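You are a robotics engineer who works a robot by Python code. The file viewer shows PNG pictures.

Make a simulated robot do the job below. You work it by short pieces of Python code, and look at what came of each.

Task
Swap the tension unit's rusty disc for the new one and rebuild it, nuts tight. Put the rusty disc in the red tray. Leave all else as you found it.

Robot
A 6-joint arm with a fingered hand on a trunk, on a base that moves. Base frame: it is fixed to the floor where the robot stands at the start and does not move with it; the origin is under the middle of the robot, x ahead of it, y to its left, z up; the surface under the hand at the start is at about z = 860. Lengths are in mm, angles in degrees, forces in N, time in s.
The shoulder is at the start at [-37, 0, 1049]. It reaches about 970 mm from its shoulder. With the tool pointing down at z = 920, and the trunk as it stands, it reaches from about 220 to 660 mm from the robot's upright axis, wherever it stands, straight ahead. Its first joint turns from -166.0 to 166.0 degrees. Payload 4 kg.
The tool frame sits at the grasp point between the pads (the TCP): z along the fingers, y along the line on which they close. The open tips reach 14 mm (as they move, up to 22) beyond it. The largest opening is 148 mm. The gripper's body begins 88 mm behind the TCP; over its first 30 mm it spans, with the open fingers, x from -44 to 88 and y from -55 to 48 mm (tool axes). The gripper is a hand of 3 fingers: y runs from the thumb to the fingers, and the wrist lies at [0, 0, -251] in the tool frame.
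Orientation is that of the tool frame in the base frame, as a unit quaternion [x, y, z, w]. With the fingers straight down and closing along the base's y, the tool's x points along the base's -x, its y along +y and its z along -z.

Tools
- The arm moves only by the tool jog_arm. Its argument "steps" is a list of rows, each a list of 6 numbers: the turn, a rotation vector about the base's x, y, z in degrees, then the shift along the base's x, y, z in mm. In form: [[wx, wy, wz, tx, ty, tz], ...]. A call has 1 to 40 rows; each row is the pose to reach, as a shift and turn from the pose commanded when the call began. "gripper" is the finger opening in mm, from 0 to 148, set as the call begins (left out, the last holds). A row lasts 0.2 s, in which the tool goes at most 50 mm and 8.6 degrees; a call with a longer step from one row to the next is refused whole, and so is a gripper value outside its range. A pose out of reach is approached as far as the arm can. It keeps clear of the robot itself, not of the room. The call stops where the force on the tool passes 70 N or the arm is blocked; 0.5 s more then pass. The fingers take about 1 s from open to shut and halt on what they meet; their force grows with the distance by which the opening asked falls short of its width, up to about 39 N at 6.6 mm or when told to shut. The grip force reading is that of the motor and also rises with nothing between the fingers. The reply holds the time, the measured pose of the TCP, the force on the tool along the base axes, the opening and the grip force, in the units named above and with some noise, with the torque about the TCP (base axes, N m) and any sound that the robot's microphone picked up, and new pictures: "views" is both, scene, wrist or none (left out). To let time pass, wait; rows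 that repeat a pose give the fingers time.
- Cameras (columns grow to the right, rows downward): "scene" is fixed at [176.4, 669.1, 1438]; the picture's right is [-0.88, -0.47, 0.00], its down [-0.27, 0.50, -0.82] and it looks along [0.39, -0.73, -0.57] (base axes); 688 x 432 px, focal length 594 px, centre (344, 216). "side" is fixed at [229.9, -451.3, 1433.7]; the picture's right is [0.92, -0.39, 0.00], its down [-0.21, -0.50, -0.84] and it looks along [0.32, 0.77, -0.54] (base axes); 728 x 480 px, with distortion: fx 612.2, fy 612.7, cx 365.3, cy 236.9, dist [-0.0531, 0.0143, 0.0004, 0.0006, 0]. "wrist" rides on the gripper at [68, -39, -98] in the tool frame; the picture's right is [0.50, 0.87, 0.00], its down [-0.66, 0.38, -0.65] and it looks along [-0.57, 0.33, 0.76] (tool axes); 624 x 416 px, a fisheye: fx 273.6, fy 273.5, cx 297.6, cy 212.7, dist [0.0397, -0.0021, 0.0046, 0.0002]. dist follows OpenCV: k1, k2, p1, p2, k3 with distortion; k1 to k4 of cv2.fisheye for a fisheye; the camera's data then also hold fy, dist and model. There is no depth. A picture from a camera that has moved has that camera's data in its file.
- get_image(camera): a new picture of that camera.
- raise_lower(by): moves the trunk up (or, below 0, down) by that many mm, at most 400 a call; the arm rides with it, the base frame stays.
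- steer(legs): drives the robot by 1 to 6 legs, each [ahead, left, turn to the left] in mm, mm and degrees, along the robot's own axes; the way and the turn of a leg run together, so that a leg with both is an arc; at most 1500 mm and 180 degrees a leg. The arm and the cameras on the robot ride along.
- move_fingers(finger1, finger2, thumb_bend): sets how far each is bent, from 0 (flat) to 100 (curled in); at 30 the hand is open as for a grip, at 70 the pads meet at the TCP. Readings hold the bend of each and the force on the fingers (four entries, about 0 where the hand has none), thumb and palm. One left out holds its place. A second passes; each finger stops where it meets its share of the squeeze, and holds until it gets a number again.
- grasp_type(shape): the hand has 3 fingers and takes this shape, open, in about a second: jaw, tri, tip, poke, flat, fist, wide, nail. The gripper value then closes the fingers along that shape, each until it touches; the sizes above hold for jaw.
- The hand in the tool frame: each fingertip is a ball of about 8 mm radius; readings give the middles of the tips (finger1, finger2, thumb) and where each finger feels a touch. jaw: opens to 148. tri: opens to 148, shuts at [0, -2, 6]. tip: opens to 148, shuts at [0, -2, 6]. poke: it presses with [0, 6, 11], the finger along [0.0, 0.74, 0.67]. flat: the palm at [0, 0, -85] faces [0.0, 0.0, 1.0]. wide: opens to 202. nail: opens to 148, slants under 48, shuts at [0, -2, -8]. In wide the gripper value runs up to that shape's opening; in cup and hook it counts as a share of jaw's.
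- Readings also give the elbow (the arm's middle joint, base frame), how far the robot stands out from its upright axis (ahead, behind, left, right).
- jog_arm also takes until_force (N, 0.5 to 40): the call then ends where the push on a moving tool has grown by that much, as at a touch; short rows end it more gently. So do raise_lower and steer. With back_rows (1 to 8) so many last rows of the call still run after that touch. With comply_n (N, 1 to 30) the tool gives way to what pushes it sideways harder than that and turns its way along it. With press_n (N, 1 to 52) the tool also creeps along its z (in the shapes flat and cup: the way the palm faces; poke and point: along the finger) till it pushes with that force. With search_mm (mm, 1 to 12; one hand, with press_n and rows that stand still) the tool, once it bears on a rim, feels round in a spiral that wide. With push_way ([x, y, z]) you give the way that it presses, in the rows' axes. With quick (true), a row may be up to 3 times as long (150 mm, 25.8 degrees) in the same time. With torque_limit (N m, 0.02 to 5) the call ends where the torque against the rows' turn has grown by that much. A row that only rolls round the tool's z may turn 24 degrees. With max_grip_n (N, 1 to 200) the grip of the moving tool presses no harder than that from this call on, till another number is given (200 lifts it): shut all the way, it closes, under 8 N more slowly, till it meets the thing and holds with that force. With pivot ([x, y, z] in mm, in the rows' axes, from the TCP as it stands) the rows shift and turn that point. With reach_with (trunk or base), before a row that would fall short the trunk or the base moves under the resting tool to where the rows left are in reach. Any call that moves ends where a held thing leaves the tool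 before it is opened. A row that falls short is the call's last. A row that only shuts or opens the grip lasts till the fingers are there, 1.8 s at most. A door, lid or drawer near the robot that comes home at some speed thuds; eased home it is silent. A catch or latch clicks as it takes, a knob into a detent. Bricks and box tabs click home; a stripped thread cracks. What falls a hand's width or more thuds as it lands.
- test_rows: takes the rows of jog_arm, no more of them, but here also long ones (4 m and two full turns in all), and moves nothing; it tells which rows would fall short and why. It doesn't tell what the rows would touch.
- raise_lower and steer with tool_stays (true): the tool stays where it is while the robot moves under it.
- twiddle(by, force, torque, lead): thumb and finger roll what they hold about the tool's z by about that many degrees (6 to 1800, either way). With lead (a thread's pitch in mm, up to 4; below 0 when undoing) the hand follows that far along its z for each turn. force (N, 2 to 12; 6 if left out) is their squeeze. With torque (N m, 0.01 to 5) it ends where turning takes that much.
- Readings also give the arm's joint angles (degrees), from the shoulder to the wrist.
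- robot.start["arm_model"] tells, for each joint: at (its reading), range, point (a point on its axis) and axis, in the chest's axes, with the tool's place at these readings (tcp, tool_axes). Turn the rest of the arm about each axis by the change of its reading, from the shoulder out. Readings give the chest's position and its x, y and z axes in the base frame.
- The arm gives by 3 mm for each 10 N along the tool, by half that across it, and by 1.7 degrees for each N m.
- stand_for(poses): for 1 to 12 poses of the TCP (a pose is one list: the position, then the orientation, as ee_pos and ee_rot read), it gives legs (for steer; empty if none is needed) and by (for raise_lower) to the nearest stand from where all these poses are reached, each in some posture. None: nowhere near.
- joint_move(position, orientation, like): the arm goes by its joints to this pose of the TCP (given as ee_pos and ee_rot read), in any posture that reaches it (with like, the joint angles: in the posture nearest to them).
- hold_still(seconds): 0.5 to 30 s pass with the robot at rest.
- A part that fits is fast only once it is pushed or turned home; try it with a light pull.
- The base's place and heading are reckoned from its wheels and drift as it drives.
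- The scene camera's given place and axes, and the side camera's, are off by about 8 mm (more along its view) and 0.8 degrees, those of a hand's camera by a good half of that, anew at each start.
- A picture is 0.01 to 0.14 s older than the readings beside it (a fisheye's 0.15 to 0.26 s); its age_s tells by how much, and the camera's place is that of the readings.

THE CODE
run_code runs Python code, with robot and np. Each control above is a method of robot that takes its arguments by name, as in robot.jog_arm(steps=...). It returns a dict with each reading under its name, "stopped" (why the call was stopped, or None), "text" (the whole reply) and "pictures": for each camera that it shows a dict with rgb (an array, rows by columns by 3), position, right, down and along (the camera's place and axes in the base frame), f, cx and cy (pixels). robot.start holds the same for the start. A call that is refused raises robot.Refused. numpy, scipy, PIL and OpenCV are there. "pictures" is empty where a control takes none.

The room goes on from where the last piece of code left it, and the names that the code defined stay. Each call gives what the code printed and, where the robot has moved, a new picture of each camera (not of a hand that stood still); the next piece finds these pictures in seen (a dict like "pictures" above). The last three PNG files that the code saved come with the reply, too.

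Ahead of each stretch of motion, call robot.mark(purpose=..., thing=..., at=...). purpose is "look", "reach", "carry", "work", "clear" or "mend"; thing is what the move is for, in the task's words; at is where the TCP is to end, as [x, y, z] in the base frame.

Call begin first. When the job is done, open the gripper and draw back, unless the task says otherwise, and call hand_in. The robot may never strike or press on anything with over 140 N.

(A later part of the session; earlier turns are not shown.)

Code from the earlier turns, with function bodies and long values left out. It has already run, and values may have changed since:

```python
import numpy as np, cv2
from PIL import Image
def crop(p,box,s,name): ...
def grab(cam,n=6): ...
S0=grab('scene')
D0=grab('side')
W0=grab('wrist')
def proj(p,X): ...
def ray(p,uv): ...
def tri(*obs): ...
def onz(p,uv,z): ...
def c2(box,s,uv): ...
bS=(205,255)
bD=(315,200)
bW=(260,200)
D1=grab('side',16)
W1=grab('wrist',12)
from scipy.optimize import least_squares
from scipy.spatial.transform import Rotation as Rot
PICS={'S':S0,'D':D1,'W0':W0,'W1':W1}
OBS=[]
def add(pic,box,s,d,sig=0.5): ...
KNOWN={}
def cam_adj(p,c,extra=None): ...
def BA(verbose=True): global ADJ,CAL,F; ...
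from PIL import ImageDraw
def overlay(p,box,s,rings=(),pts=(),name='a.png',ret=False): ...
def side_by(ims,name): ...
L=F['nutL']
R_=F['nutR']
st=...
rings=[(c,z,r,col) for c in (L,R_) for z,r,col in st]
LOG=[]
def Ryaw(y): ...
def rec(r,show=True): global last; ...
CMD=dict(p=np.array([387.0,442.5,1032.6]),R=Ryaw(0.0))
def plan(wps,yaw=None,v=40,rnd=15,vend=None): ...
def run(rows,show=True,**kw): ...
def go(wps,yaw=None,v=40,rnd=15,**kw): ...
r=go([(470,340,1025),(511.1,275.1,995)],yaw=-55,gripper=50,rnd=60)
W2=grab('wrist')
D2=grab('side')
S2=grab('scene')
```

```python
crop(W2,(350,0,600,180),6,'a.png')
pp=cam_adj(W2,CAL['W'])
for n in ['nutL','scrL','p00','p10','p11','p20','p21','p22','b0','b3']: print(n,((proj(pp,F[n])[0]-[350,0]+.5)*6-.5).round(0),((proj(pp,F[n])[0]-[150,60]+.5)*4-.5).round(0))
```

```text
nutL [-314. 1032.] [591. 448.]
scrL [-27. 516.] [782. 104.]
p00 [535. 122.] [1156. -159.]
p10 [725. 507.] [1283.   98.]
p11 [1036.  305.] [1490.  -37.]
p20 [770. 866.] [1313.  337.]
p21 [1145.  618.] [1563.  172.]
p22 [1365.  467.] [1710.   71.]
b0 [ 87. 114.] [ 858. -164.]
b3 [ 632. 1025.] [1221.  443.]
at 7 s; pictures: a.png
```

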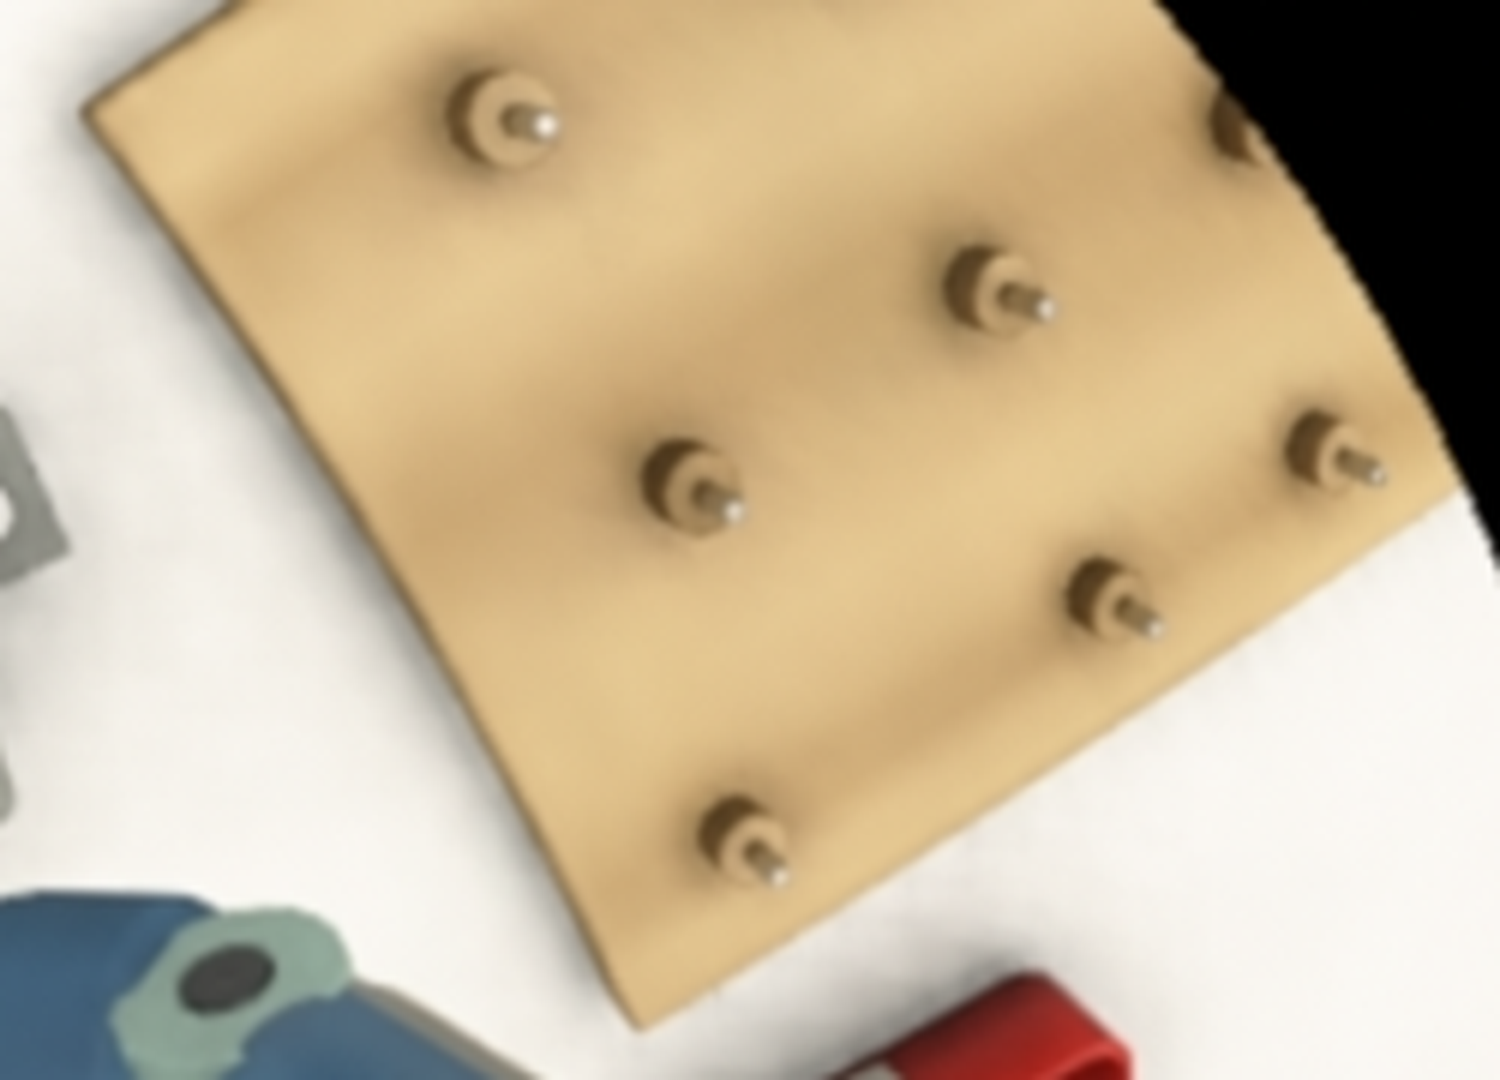

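```python
PICS['W2']=W2
add('W2',(350,0),6,dict(p00=(545,123),p10=(734,511),p11=(1045,307),p20=(778,875),p21=(1155,628),p22=(1376,475),b0=(90,113),b3=(640,1028)))
add('W2',(150,60),4,dict(nutL=(587,450),scrL=(786,103),nutR=(166,655)))
BA()
for nm,W,lg in (('W0',W0,robot.start),('W1',W1,None),('W2',W2,last)):
    if lg: 
        Rr=Rot.from_quat(lg['ee_rot']);print(nm,Rr.inv().apply(W['position']-np.array(lg['ee_pos'])))
print(last['ee_pos'],last['ee_rot'])
```

```text
cost 15.162358662094702 186
W [ 0.19 -1.3   0.96 -0.21  0.09 -0.09]
D [-2.99 -0.28  3.06  0.24  0.21  0.18]
S [  3.94  -7.13 -18.43   0.66  -0.11   0.35]
W0 [-2.47  5.18  0.23  0.04  0.   -0.09]
W1 [ 0.02 -0.08 -0.06  0.    0.   -0.02]
W2 [ 0.03  0.04 -0.09 -0.02  0.01  0.02]
b0 [460.5 354.7 867.3] [('W0', 1.0), ('W1', 0.5), ('D', 0.3), ('W2', 0.1)]
b1 [372.  663.6 867.4] [('W1', 0.1), ('D', 0.3)]
b2 [544.3 715.3 867.4] [('W1', 0.2), ('D', 0.4)]
b3 [632.5 405.3 867.4] [('W1', 0.5), ('D', 0.3), ('S', 0.1), ('W2', 0.3)]
disc [441.5 520.1 885.1] [('W1', 0.1), ('D', 0.2)]
nutL [510.5 275.4 966.2] [('S', 0.4), ('D', 0.1), ('W0', 0.3), ('W1', 0.1), ('W2', 0.2)]
nutR [516.4 196.  966.2] [('S', 0.2), ('D', 0.4), ('W0', 0.1), ('W1', 0.2), ('W2', 0.2)]
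p00 [475.9 405.7 886. ] [('W1', 0.2), ('D', 0.3), ('W2', 0.2)]
p01 [459.2 463.4 886. ] [('W1', 0.3), ('D', 0.4)]
p03 [425.5 579.1 886. ] [('W1', 0.1), ('D', 0.3)]
p04 [408.1 636.5 886. ] [('W1', 0.1), ('D', 0.2)]
p10 [534.  422.5 886.1] [('W1', 0.2), ('D', 0.5), ('W2', 0.0)]
p11 [517.1 480.4 886. ] [('W1', 0.2), ('D', 0.2), ('W2', 0.1)]
p12 [500.1 538.  886. ] [('W1', 0.1), ('D', 0.2)]
p13 [483.2 595.5 886. ] [('W1', 0.2), ('D', 0.5)]
p14 [466.2 653.2 886. ] [('W1', 0.2), ('D', 0.5)]
p20 [595.5 424.6 886. ] [('W1', 0.4), ('D', 0.3), ('S', 0.1), ('W2', 0.3)]
p21 [573.4 502.  886. ] [('W1', 0.3), ('D', 0.2), ('W2', 0.2)]
p22 [558.1 554.8 886. ] [('W1', 0.1), ('D', 0.3), ('W2', 0.2)]
p23 [541.4 612.7 886. ] [('W1', 0.0), ('D', 0.1)]
p24 [523.8 670.5 886. ] [('W1', 0.3), ('D', 0.4)]
scrL [508.  321.9 862.2] [('S', 0.2), ('W1', 0.2), ('W2', 0.1)]
scrR [521.  149.4 862.2] [('D', 0.2), ('W0', 0.2)]
W0 [ 68.1        -38.79432261 -97.12260568]
W2 [ 69.37483565 -40.79521511 -98.34822115]
[511.3, 275.8, 995.2] [0.461, 0.888, 0.001, -0.001]
at 7 s; pictures: none, as the robot has not moved
```

```python
robot.mark(purpose="reach",thing="left nut",at=[510.5,275.4,966.5])
go([(510.5,275.4,966.5)],v=15,gripper=40)
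def shut(n,w=0,rows=2,**kw): return run([[0]*6]*rows,gripper=w,max_grip_n=n,**kw)
r=shut(6);print(r['text'])
W3=grab('wrist');D3=grab('side');S3=grab('scene')
def views(W,D,S,c=None,name='a.png'):
    c=np.array(last['ee_pos'] if c is None else c,float)
    ims=[overlay(W,(218,110,378,280),5,ret=True)]
    for p,k,h in ((D,'D',36),(S,'S',42)):
        if p is None: continue
        u,v=proj(cam_adj(p,CAL[k]),c-[0,0,12])[0].astype(int)
        ims.append(overlay(p,(u-h,v-int(h*1.3),u+h,v+int(h*1.3)),int(330/h),ret=True))
    side_by(ims,name)
views(W3,D3,S3)
```

```text
t 8.3 pos [511.1, 275.6, 966.7] ypr [-54.8   0.1   0.1] F [1.2, -0.4, -0.3] T [0.0, 0.01, 0.0] w 37.5 gf 0.0 
   tips [[23.6, 13.7, 6.0], [-23.4, 14.3, 6.1], [0.4, -28.4, 6.5]] ff [0.1, 0.0, 0.1, 0.2, 0.1, 0.0] stop None ["joints allow a turn about the tool's z of: [220.0, -120.0]"]
t 9.6 pos [510.8, 275.7, 967.1] ypr [-54.8   0.   -0. ] F [0.6, 0.2, 1.8] T [-0.01, 0.02, 0.0] w 23.0 gf 4.1 
   tips [[17.2, 10.3, 5.9], [-17.3, 10.1, 6.6], [-0.3, -20.0, 5.6]] ff [4.0, 2.6, 0.1, 0.0, 3.7, 0.0] stop None ['mean force: [-0.18, -0.07, 0.28]', 'touch: [[13.0, 6.6, 6.2], [-12.1, 5.9, 6.3], [0.7, -14.3, 5.3]]', "joints allow a turn about the tool's z of: [220.0, -120.0]"]
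time: 9.6
ee_pos: [510.8, 275.7, 967.1]
ee_rot: [0.46, 0.888, 0.0, 0.0]
ft_force: [0.6, 0.2, 1.8]
mean force: [-0.18, -0.07, 0.28]
torque: [-0.01, 0.02, 0.0]
gripper_width: 23.0
grasp_force: 4.1
shape: tip
bend: [63.0, 64.0, 64.0]
finger forces: [4.0, 2.6, 0.1, 0.0, 3.7, 0.0]
fingertips: [[17.2, 10.3, 5.9], [-17.3, 10.1, 6.6], [-0.3, -20.0, 5.6]]
touch: [[13.0, 6.6, 6.2], [-12.1, 5.9, 6.3], [0.7, -14.3, 5.3]]
joint angles: [13.2, 16.1, 0.0, 95.8, 2.8, 58.2, -49.6]
elbow: [208.2, 349.3, 1367.8]
joints allow a turn about the tool's z of: [220.0, -120.0]
trunk travel left (down, up): [-200.0, 117.0]
robot x, y, heading: [47.2, 382.1, 0.1]
stands out: [523.0, 309.0, 356.0, 260.0]
chest position: [-21.2, 382.9, 1055.0]
chest axes: [[0.9839, 0.0015, -0.1788], [-0.0015, 1.0, 0.0], [0.1788, 0.0003, 0.9839]]
at 10 s; pictures: scene, wrist, side
```

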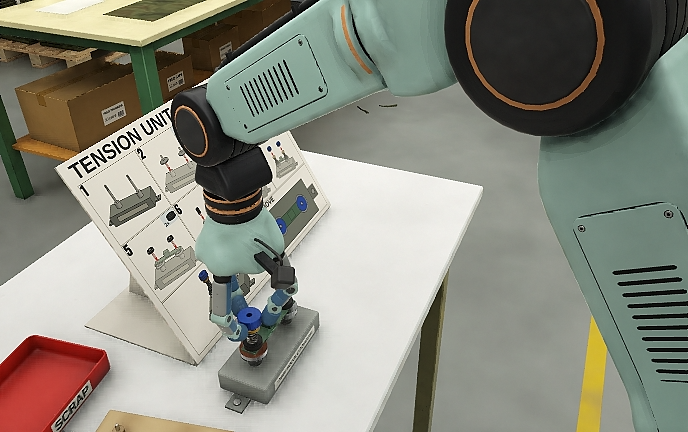

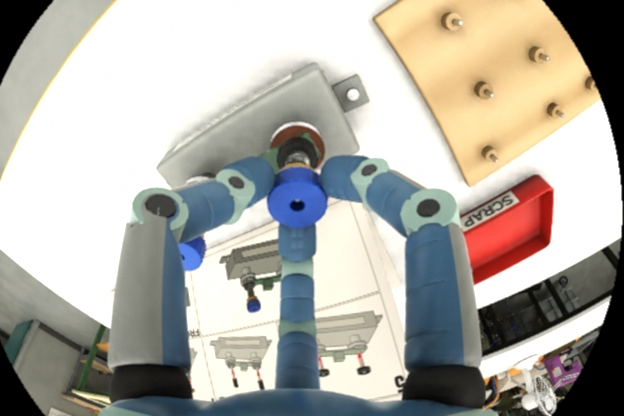

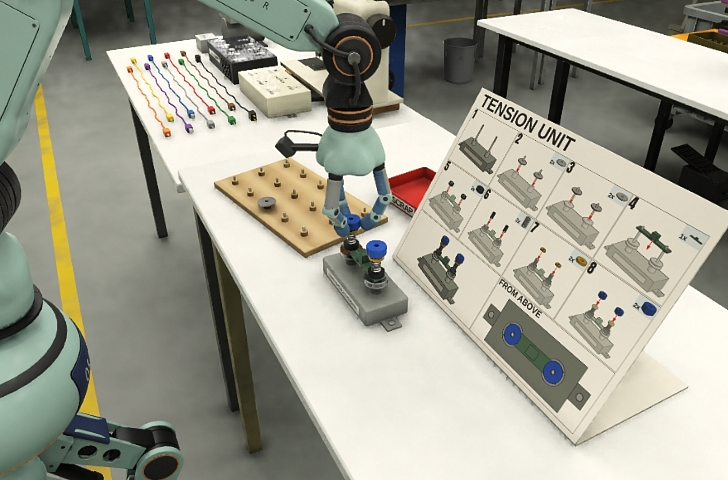

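```python
robot.mark(purpose="work",thing="left nut",at=[510.5,275.4,969])
r=rec(robot.twiddle(by=-360,lead=-2,force=8));print(r['text'])
W4=grab('wrist');D4=grab('side');S4=grab('scene')
def views(W,D,S,c=None,name='a.png'):
    c=np.array(last['ee_pos'] if c is None else c,float)
    ims=[overlay(W,(233,120,363,270),5,ret=True)]
    for p,k,h in ((D,'D',27),(S,'S',32)):
        if p is None: continue
        u,v=proj(cam_adj(p,CAL[k]),c-[0,0,12])[0].astype(int)
        ims.append(overlay(p,(u-h,v-int(h*1.6),u+h,v+int(h*1.6)),int(230/h),ret=True))
    side_by(ims,name)
views(W3,D3,S3,c=[510.5,275.4,966],name='v0.png');views(W4,D4,S4,c=[510.5,275.4,966],name='v1.png')
```

```text
t 52.0 pos [510.0, 275.8, 969.2] ypr [-55.2  -0.    0.5] F [-0.3, 1.5, -1.0] T [0.0, -0.01, -0.02] w 33.3 gf 0.0 
   tips [[20.6, 11.7, 6.7], [-21.0, 11.6, 6.0], [0.8, -23.1, 5.7]] ff [0.0, 0.0, 0.0, 0.0, 0.0, 0.1] stop None ['mean force: [-0.05, 0.12, 0.11]', 'fingers rolled: -360.0', 'strokes: 6']
time: 52.0
ee_pos: [510.0, 275.8, 969.2]
ee_rot: [0.463, 0.886, 0.004, -0.002]
ft_force: [-0.3, 1.5, -1.0]
mean force: [-0.05, 0.12, 0.11]
torque: [0.0, -0.01, -0.02]
gripper_width: 33.3
grasp_force: 0.0
shape: tip
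bend: [62.0, 61.0, 61.0]
finger forces: [0.0, 0.0, 0.0, 0.0, 0.0, 0.1]
fingertips: [[20.6, 11.7, 6.7], [-21.0, 11.6, 6.0], [0.8, -23.1, 5.7]]
joint angles: [13.4, 15.9, 0.0, 95.8, 3.4, 58.5, -49.8]
elbow: [205.7, 351.2, 1368.3]
trunk travel left (down, up): [-200.0, 117.0]
robot x, y, heading: [47.3, 382.1, 0.1]
stands out: [526.0, 309.0, 355.0, 260.0]
chest position: [-21.1, 382.8, 1055.0]
chest axes: [[0.9839, 0.0015, -0.1789], [-0.0015, 1.0, 0.0], [0.1789, 0.0003, 0.9839]]
fingers rolled: -360.0
strokes: 6
at 52 s; pictures: scene, wrist, side, v0.png, v1.png
```

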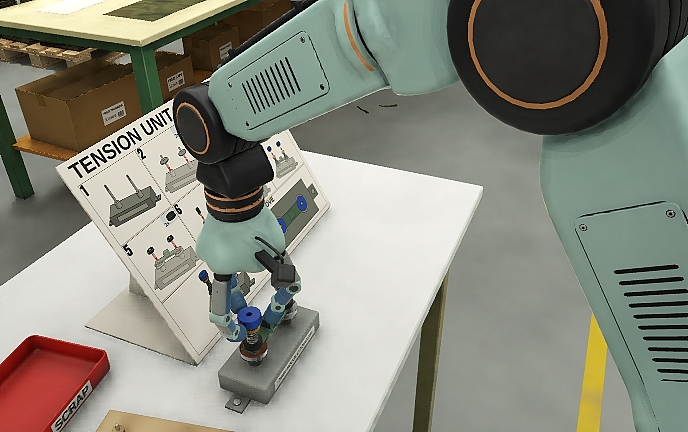

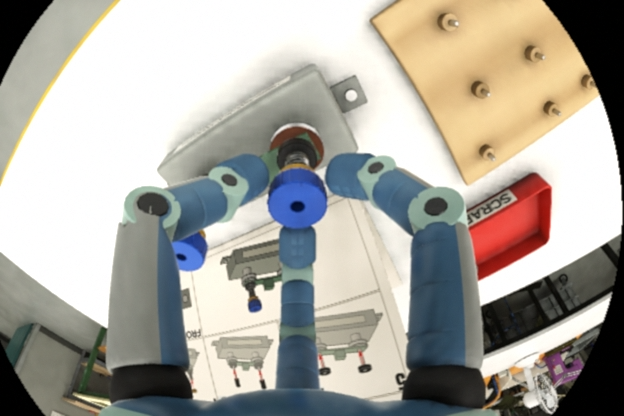

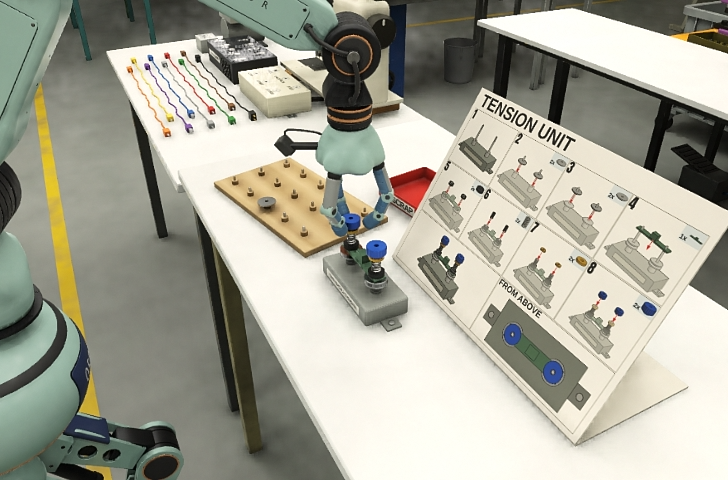

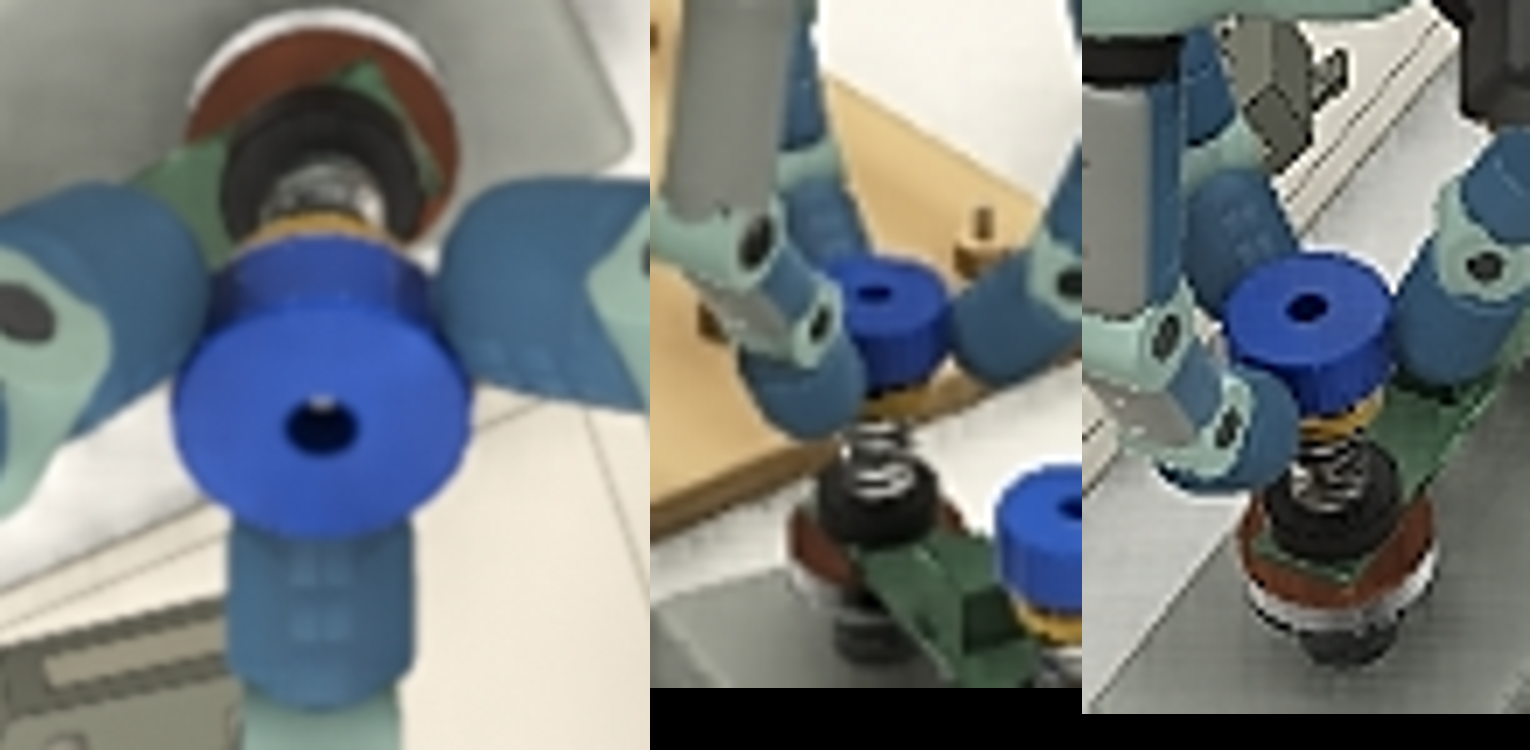

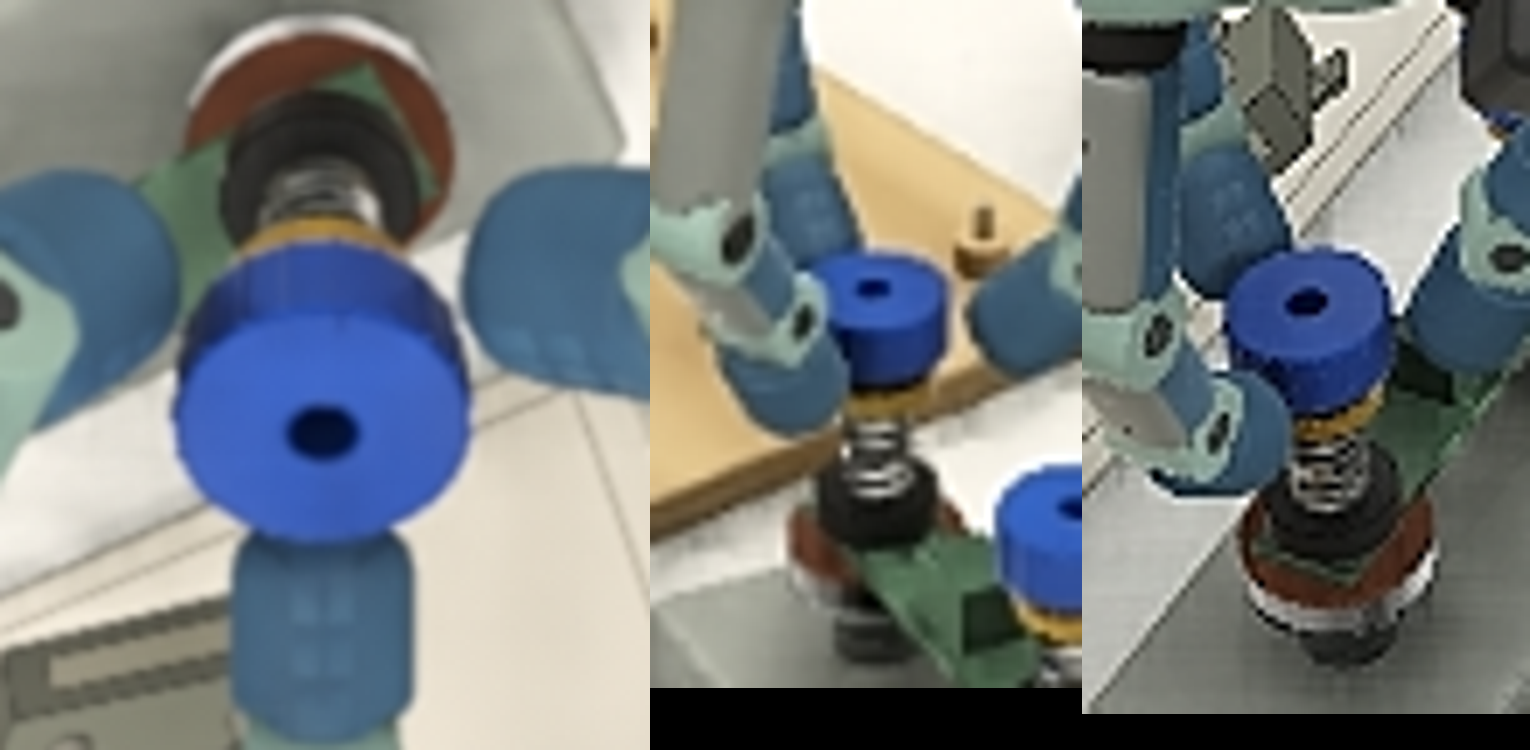

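```python
def hole(p,uv,rad,ch=2):
    im=p['rgb'][...,ch].astype(float);u,v=uv
    for it in range(4):
        ys,xs=np.mgrid[int(v)-12:int(v)+13,int(u)-12:int(u)+13];sub=im[ys,xs];d=np.hypot(xs-u,(ys-v)*1.3)
        bg=np.median(sub[(d>rad)&(d<rad*1.4)]);w=np.clip(bg-sub-0.15*(bg-sub[d<rad].min()),0,None)*(d<rad)
        u,v=(w*xs).sum()/w.sum(),(w*ys).sum()/w.sum()
    return np.array([u,v])
def nutz(p,k,c,z0):
    q=cam_adj(p,CAL[k]);uv=hole(p,proj(q,[c[0],c[1],z0])[0],4.2)
    zs=np.arange(940,990,.05);pr=proj(q,np.c_[c[0]+0*zs,c[1]+0*zs,zs]);e=np.linalg.norm(pr-uv,axis=1)
    return round(zs[e.argmin()],2),round(e.min(),2)
L=F['nutL'].copy();R_=F['nutR'].copy()
for D,S in ((D0,S0),(D3,S3),(D4,S4)): print(nutz(D,'D',L,966.5),nutz(S,'S',L,966.5),nutz(D,'D',R_,966.5))
print(nutz(S0,'S',R_,966.5))
```

```text
(np.float64(966.25), np.float64(0.2)) (np.float64(966.3), np.float64(0.17)) (np.float64(965.7), np.float64(0.28))
(np.float64(966.2), np.float64(0.17)) (np.float64(966.35), np.float64(0.13)) (np.float64(965.75), np.float64(0.32))
(np.float64(967.5), np.float64(0.04)) (np.float64(967.5), np.float64(0.11)) (np.float64(965.7), np.float64(0.26))
(np.float64(965.85), np.float64(0.07))
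at 52 s; pictures: none, as the robot has not moved
```

```python
robot.mark(purpose="work",thing="left nut",at=[510.5,275.4,974])
r=rec(robot.twiddle(by=-1440,lead=-1.25,force=6));print(r['text'])
W5=grab('wrist');D5=grab('side');S5=grab('scene')
views(W5,D5,S5,c=[510.5,275.4,966],name='v1.png')
print(nutz(D5,'D',L,r['ee_pos'][2]-1),nutz(S5,'S',L,r['ee_pos'][2]-1))
```

```text
t 124.7 pos [508.8, 275.4, 970.8] ypr [44.9  0.7  0.6] F [-0.7, -0.4, -0.9] T [-0.01, 0.03, 0.01] w 34.6 gf 0.1 
   tips [[22.4, 12.9, 6.0], [-22.1, 12.9, 6.2], [-0.5, -25.8, 5.7]] ff [0.0, 0.0, 0.1, 0.0, 0.0, 0.0] stop None ['mean force: [-0.03, 0.14, -0.12]', 'fingers rolled: -1000.0', 'strokes: 7']
time: 124.7
ee_pos: [508.8, 275.4, 970.8]
ee_rot: [-0.382, 0.924, 0.007, -0.004]
ft_force: [-0.7, -0.4, -0.9]
mean force: [-0.03, 0.14, -0.12]
torque: [-0.01, 0.03, 0.01]
gripper_width: 34.6
grasp_force: 0.1
shape: tip
bend: [61.0, 60.0, 61.0]
finger forces: [0.0, 0.0, 0.1, 0.0, 0.0, 0.0]
fingertips: [[22.4, 12.9, 6.0], [-22.1, 12.9, 6.2], [-0.5, -25.8, 5.7]]
joint angles: [13.5, 16.2, 0.0, 94.7, 3.3, 60.0, -149.8]
elbow: [209.6, 350.0, 1366.3]
trunk travel left (down, up): [-200.0, 117.0]
robot x, y, heading: [47.3, 382.1, 0.1]
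stands out: [518.0, 309.0, 355.0, 260.0]
chest position: [-21.1, 382.8, 1055.0]
chest axes: [[0.9839, 0.0015, -0.1789], [-0.0015, 1.0, 0.0], [0.1789, 0.0003, 0.9839]]
fingers rolled: -1000.0
strokes: 7
(np.float64(970.3), np.float64(0.17)) (np.float64(970.3), np.float64(0.17))
at 125 s; pictures: scene, wrist, side, v1.png
```

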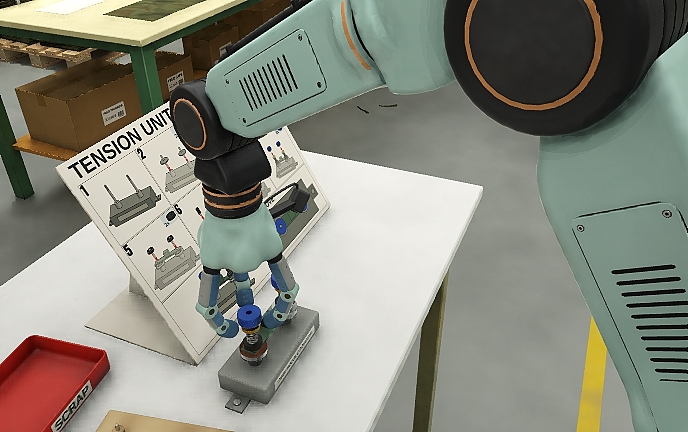

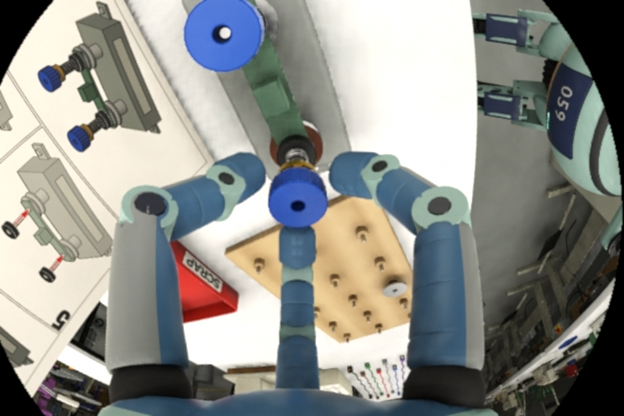

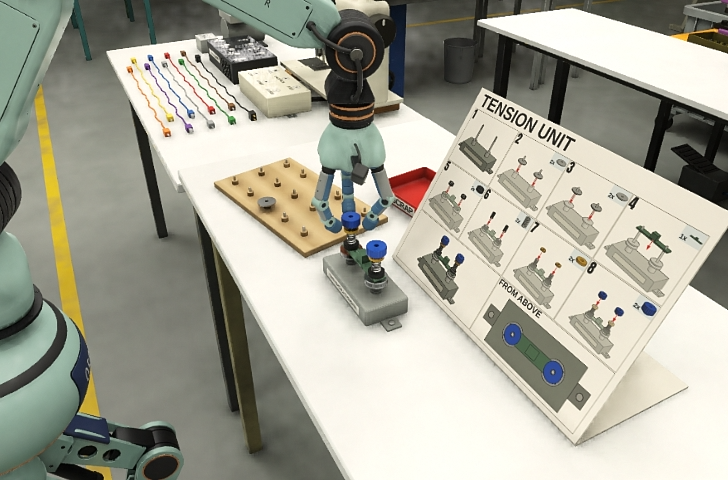

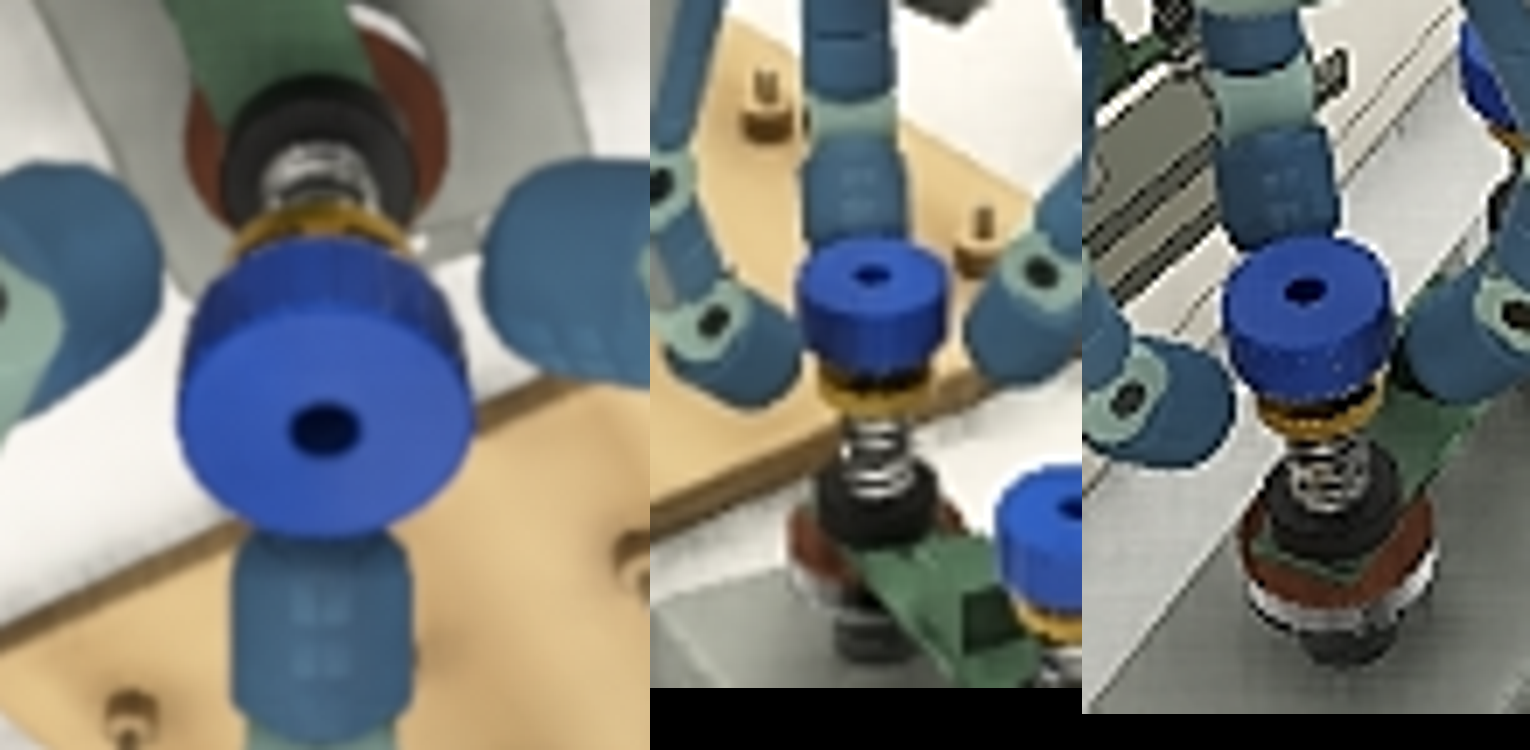

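```python
def auto_overlay(W,box,s,name):
    pp=cam_adj(W,CAL['W']);overlay(pp,box,s,pts=[F[n] for n in F],name=name)
auto_overlay(W5,(220,190,420,350),7,'a.png');auto_overlay(W5,(170,0,370,160),7,'b.png')
for W in (W2,W3,W4,W5): print(W['position'],W['right'])
```

```text
[ 438.1  308.8 1093.7] [0.4196 0.9077 0.0018]
[ 438.4  308.8 1065.3] [ 4.184e-01  9.083e-01 -3.000e-04]
[ 437.9  307.5 1067.9] [0.4255 0.905  0.0076]
[ 491.   197.8 1069. ] [-0.9656  0.2596  0.0151]
at 125 s; pictures: a.png, b.png
```

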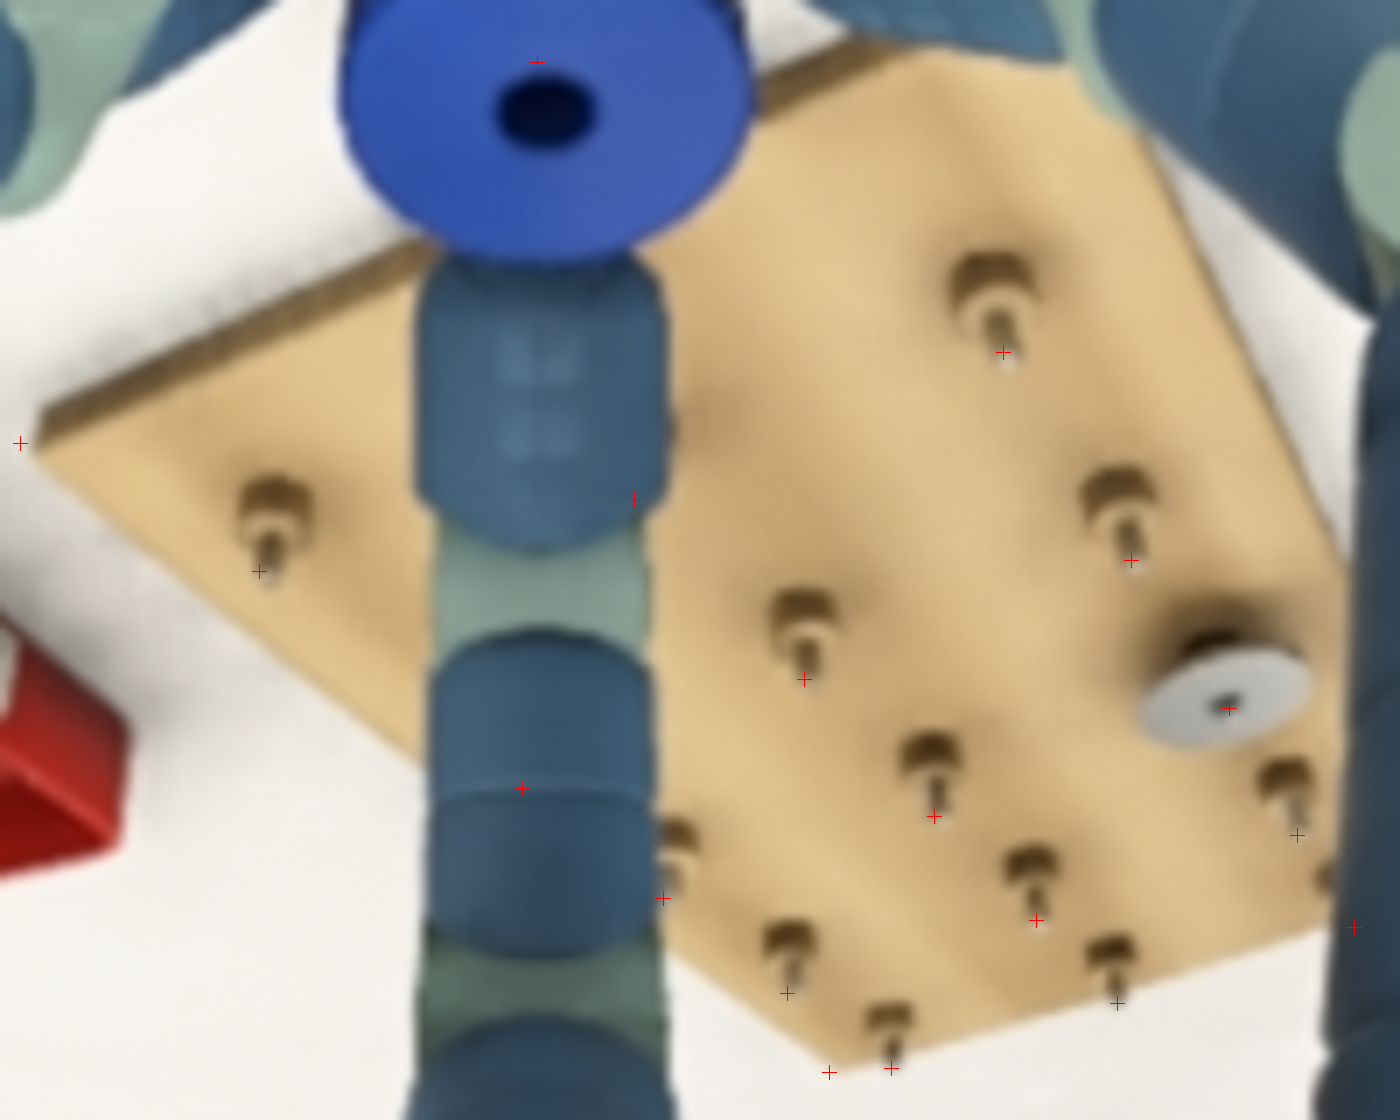

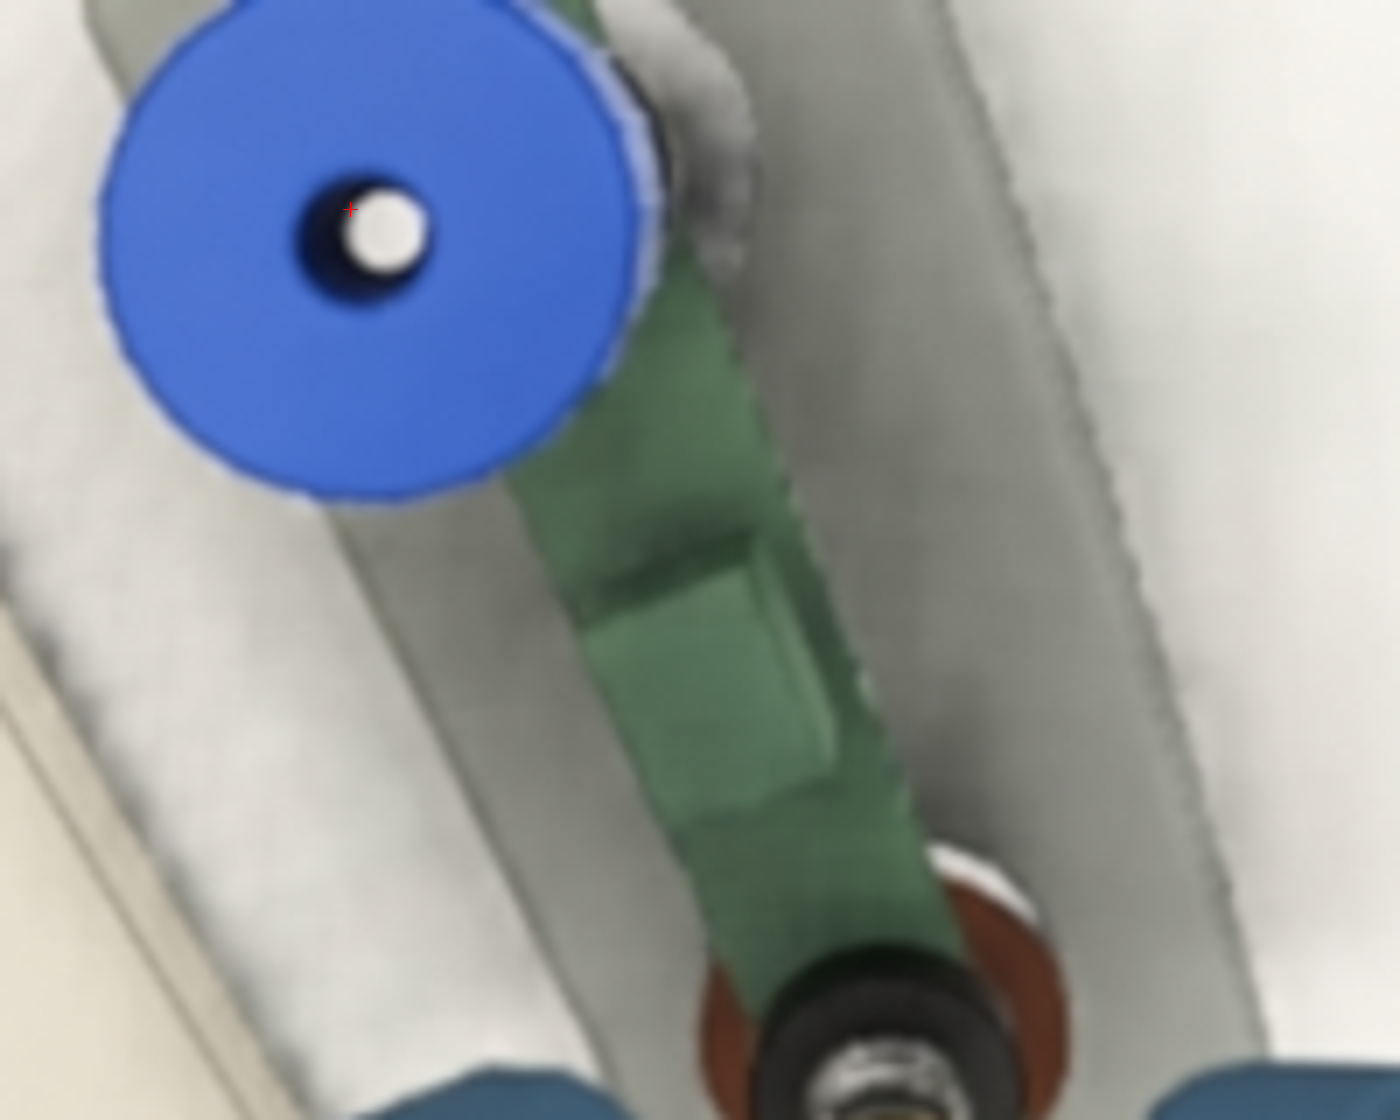

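```python
PICS['W5']=W5;PICS['W3']=W3
add('W5',(170,0),7,dict(nutR=(365,240)))
add('W5',(220,190),7,dict(p00=(1008,363),p01=(1136,566),disc=(1225,704),p11=(808,683),p12=(938,817),p13=(1038,923),p14=(1118,1003),p20=(268,579),p23=(793,990),p24=(893,1065),b3=(36,452)),sig=.7)
add('W3',(233,120),5,dict(nutL=(321,426)))
def bright(p,uv,rad=4):
    im=p['rgb'][...,2].astype(float);u,v=uv
    for it in range(4):
        ys,xs=np.mgrid[max(int(v)-12,0):min(int(v)+13,im.shape[0]),max(int(u)-12,0):min(int(u)+13,im.shape[1])];sub=im[ys,xs];d=np.hypot(xs-u,ys-v)
        m=sub[d<rad].max();bg=np.median(sub[(d>rad)&(d<rad*1.5)]);w=np.clip(sub-(m+bg)/2,0,None)*(d<rad)
        u,v=(w*xs).sum()/w.sum(),(w*ys).sum()/w.sum()
    return np.array([u,v])
pp=cam_adj(W3,CAL['W'])
for n in ['p00','p10','p11','p20','p21','scrL']:
    u0=proj(pp,F[n])[0];u=bright(W3,u0,8 if n=='scrL' else 4);print(n,u0.round(1),u.round(1));OBS.append(('W3',n,u,.5))
BA()
print(onz(ADJ['W5'],c2((220,190),7,(547,112)),970.3))
```

```text
p00 [460.1  22.9] [460.4  22.5]
p10 [491.3  95.8] [491.7  95. ]
p11 [547.2  59. ] [547.4  58.2]
p20 [495.3 160.8] [496.5 160.5]
p21 [562.4 116.4] [563.  115.5]
scrL [352.3  94.5] [353.4  93.7]
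cost 21.741510775970642 236
W [ 0.36 -1.88  0.22 -0.27  0.17 -0.19]
D [-1.89 -0.45  7.13  0.28  0.06  0.08]
S [  3.79  -6.95 -18.11   0.67  -0.11   0.24]
W0 [-1.56  6.01  0.2   0.04  0.   -0.07]
W1 [ 0.09  0.07 -0.22 -0.01  0.01  0.01]
W2 [-0.13  0.16  0.   -0.01  0.03  0.05]
W5 [-0.01 -0.12  0.12  0.02 -0.   -0.01]
W3 [ 0.08 -0.16 -0.05 -0.   -0.   -0.04]
b0 [459.5 355.1 868.5] [('W0', 1.1), ('W1', 0.6), ('D', 0.3), ('W2', 0.1)]
b1 [370.5 662.5 868.6] [('W1', 0.1), ('D', 0.2)]
b2 [542.  714.6 868.6] [('W1', 0.2), ('D', 0.4)]
b3 [630.5 406.2 868.7] [('W1', 0.6), ('D', 0.3), ('S', 0.1), ('W2', 0.1), ('W5', 0.9)]
disc [440.7 520.6 884.8] [('W1', 0.1), ('D', 0.5), ('W5', 0.6)]
nutL [509.6 276.2 966.9] [('S', 0.4), ('D', 0.1), ('W0', 0.3), ('W1', 0.2), ('W2', 0.3), ('W3', 0.2)]
nutR [515.8 196.9 966.8] [('S', 0.2), ('D', 0.2), ('W0', 0.1), ('W1', 0.1), ('W2', 0.3), ('W5', 0.1)]
p00 [474.7 405.9 887.1] [('W1', 0.2), ('D', 0.3), ('W2', 0.2), ('W5', 0.5), ('W3', 0.2)]
p01 [457.9 463.5 887.1] [('W1', 0.3), ('D', 0.4), ('W5', 0.2)]
p03 [424.1 578.6 887. ] [('W1', 0.1), ('D', 0.3)]
p04 [406.6 635.8 887. ] [('W1', 0.1), ('D', 0.3)]
p10 [532.5 422.9 887.1] [('W1', 0.2), ('D', 0.5), ('W2', 0.1), ('W3', 0.2)]
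p11 [515.4 480.4 887.1] [('W1', 0.3), ('D', 0.2), ('W2', 0.1), ('W5', 0.2), ('W3', 0.3)]
p12 [498.5 537.9 887.1] [('W1', 0.1), ('D', 0.2), ('W5', 0.2)]
p13 [481.6 595.3 887. ] [('W1', 0.1), ('D', 0.5), ('W5', 0.1)]
p14 [464.5 652.6 887. ] [('W1', 0.3), ('D', 0.5), ('W5', 0.2)]
p20 [593.9 425.4 887.1] [('W1', 0.4), ('D', 0.4), ('S', 0.2), ('W2', 0.3), ('W5', 0.3), ('W3', 0.4)]
p21 [571.5 502.2 887.1] [('W1', 0.2), ('D', 0.1), ('W2', 0.4), ('W3', 0.3)]
p22 [556.2 554.9 887. ] [('W1', 0.1), ('D', 0.3), ('W2', 0.1)]
p23 [539.3 612.3 887. ] [('W1', 0.2), ('D', 0.1), ('W5', 0.6)]
p24 [521.9 669.9 887. ] [('W1', 0.3), ('D', 0.3), ('W5', 0.5)]
scrL [506.8 322.9 863.7] [('S', 0.3), ('W1', 0.3), ('W2', 0.3), ('W3', 0.4)]
scrR [520.1 150.2 863.7] [('D', 0.2), ('W0', 0.2)]
[509.7 276.  970.3]
at 125 s; pictures: none, as the robot has not moved
```

```python
lg=[robot.start,dict(ee_pos=[387.5,443.0,1032.1],ee_rot=[-0.001,1,-0.001,0]),LOG[1],LOG[3],LOG[4],LOG[5]]
for W,l in zip((W0,W1,W2,W3,W4,W5),lg):
    Rr=Rot.from_quat(l['ee_rot']);Rc=np.c_[W['right'],W['down'],W['along']]
    print(Rr.inv().apply(W['position']-np.array(l['ee_pos'])).round(2),(Rc.T@(np.array(l['ee_pos'])-W['position'])).round(2),(Rr.inv()*Rot.from_matrix(Rc)).as_rotvec(degrees=True).round(2))
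for k in seen: print(k,seen[k]['position'])
print(last['pictures'].keys())
```

```text
[ 68.1  -38.79 -97.12] [ -0.53  -4.4  124.72] [-37.09 -21.34  57.38]
[ 69.28 -40.56 -99.02] [  0.34  -4.12 127.4 ] [-37.08 -21.28  57.45]
[ 69.37 -40.8  -98.35] [  0.58  -3.45 127.03] [-36.98 -21.35  57.28]
[ 68.8  -40.05 -98.2 ] [  0.26  -3.83 126.36] [-36.91 -21.31  57.31]
[ 67.91 -40.57 -98.42] [  1.24  -4.28 126.2 ] [-36.86 -21.32  57.35]
[ 67.6  -40.8  -98.73] [  1.47  -4.89 126.32] [-37.01 -21.34  57.32]
scene [ 176.4  669.1 1438. ]
wrist [ 491.   197.8 1069. ]
side [ 229.9 -451.3 1433.7]
dict_keys([])
at 125 s; pictures: none, as the robot has not moved
```

```python
TC=np.array([0.55,-4.2,126.3]);RCT=Rot.from_rotvec([-36.99,-21.32,57.35],degrees=True)
def campose(W=None):
    if W is None: W=robot.get_image(camera='wrist')['pictures']['wrist']
    Rc=np.c_[W['right'],W['down'],W['along']]
    return W['position']+Rc@TC, Rot.from_matrix(Rc)*RCT.inv()
def ypr(R): return (R*Rot.from_quat([0,1,0,0]).inv()).as_euler('zyx',degrees=True).round(2)
for W in (W0,W1,W2,W3,W4,W5): p,R=campose(W);print(p.round(1),ypr(R))
robot.mark(purpose="work",thing="left nut",at=[509.6,276.2,975])
r=rec(robot.twiddle(by=-1080,lead=-1.0,force=6));print(r['text'])
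W6=grab('wrist');D6=grab('side');S6=grab('scene')
L=F['nutL'].copy();R_=F['nutR'].copy()
views(W6,D6,S6,c=[510.5,275.4,966],name='v1.png')
print(nutz(D6,'D',L,r['ee_pos'][2]-1),nutz(S6,'S',L,r['ee_pos'][2]-1));p,R=campose(W6);print(p.round(1),ypr(R))
```

```text
[ 341.5   60.4 1031.9] [-0.03 -0.06 -0.03]
[ 386.7  442.8 1032.9] [0.04 0.01 0.  ]
[510.3 276.2 995.3] [-54.82   0.06   0.11]
[510.6 276.1 966.9] [-5.474e+01  8.000e-02 -1.000e-02]
[509.8 275.1 969.2] [-55.18   0.12   0.5 ]
[509.8 275.6 971.3] [44.94  0.71  0.59]
t 141.8 pos [510.9, 275.2, 976.5] ypr [44.9  0.9  0.7] F [0.2, 0.0, -0.4] T [0.04, 0.0, 0.0] w 24.4 gf 3.8 
   tips [[16.7, 10.6, 5.7], [-17.4, 9.8, 6.0], [-0.8, -19.6, 5.6]] ff [3.4, 4.4, 0.0, 0.0, 4.2, 0.0] stop it has come off its thread and is still held ['touch: [[11.9, 5.9, 6.4], [-10.8, 7.1, 6.7], [-1.0, -14.6, 6.1]]', 'fingers rolled: -180.0', 'strokes: 2', 'stopped: it has come off its thread and is still held']
time: 141.8
ee_pos: [510.9, 275.2, 976.5]
ee_rot: [-0.382, 0.924, 0.009, -0.005]
ft_force: [0.2, 0.0, -0.4]
torque: [0.04, 0.0, 0.0]
gripper_width: 24.4
grasp_force: 3.8
shape: tip
bend: [64.0, 64.0, 63.0]
finger forces: [3.4, 4.4, 0.0, 0.0, 4.2, 0.0]
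fingertips: [[16.7, 10.6, 5.7], [-17.4, 9.8, 6.0], [-0.8, -19.6, 5.6]]
touch: [[11.9, 5.9, 6.4], [-10.8, 7.1, 6.7], [-1.0, -14.6, 6.1]]
joint angles: [13.4, 16.0, 0.0, 94.3, 3.2, 60.8, -149.7]
elbow: [204.1, 352.4, 1368.9]
trunk travel left (down, up): [-200.0, 117.0]
robot x, y, heading: [47.3, 382.1, 0.1]
stands out: [518.0, 309.0, 355.0, 260.0]
chest position: [-21.1, 382.8, 1055.0]
chest axes: [[0.9839, 0.0015, -0.1789], [-0.0015, 1.0, 0.0], [0.1789, 0.0003, 0.9839]]
fingers rolled: -180.0
strokes: 2
stopped: it has come off its thread and is still held
(np.float64(975.7), np.float64(0.54)) (np.float64(976.4), np.float64(0.4))
[510.3 276.3 976.7] [44.94  0.82  0.59]
at 142 s; pictures: scene, wrist, side, v1.png
```

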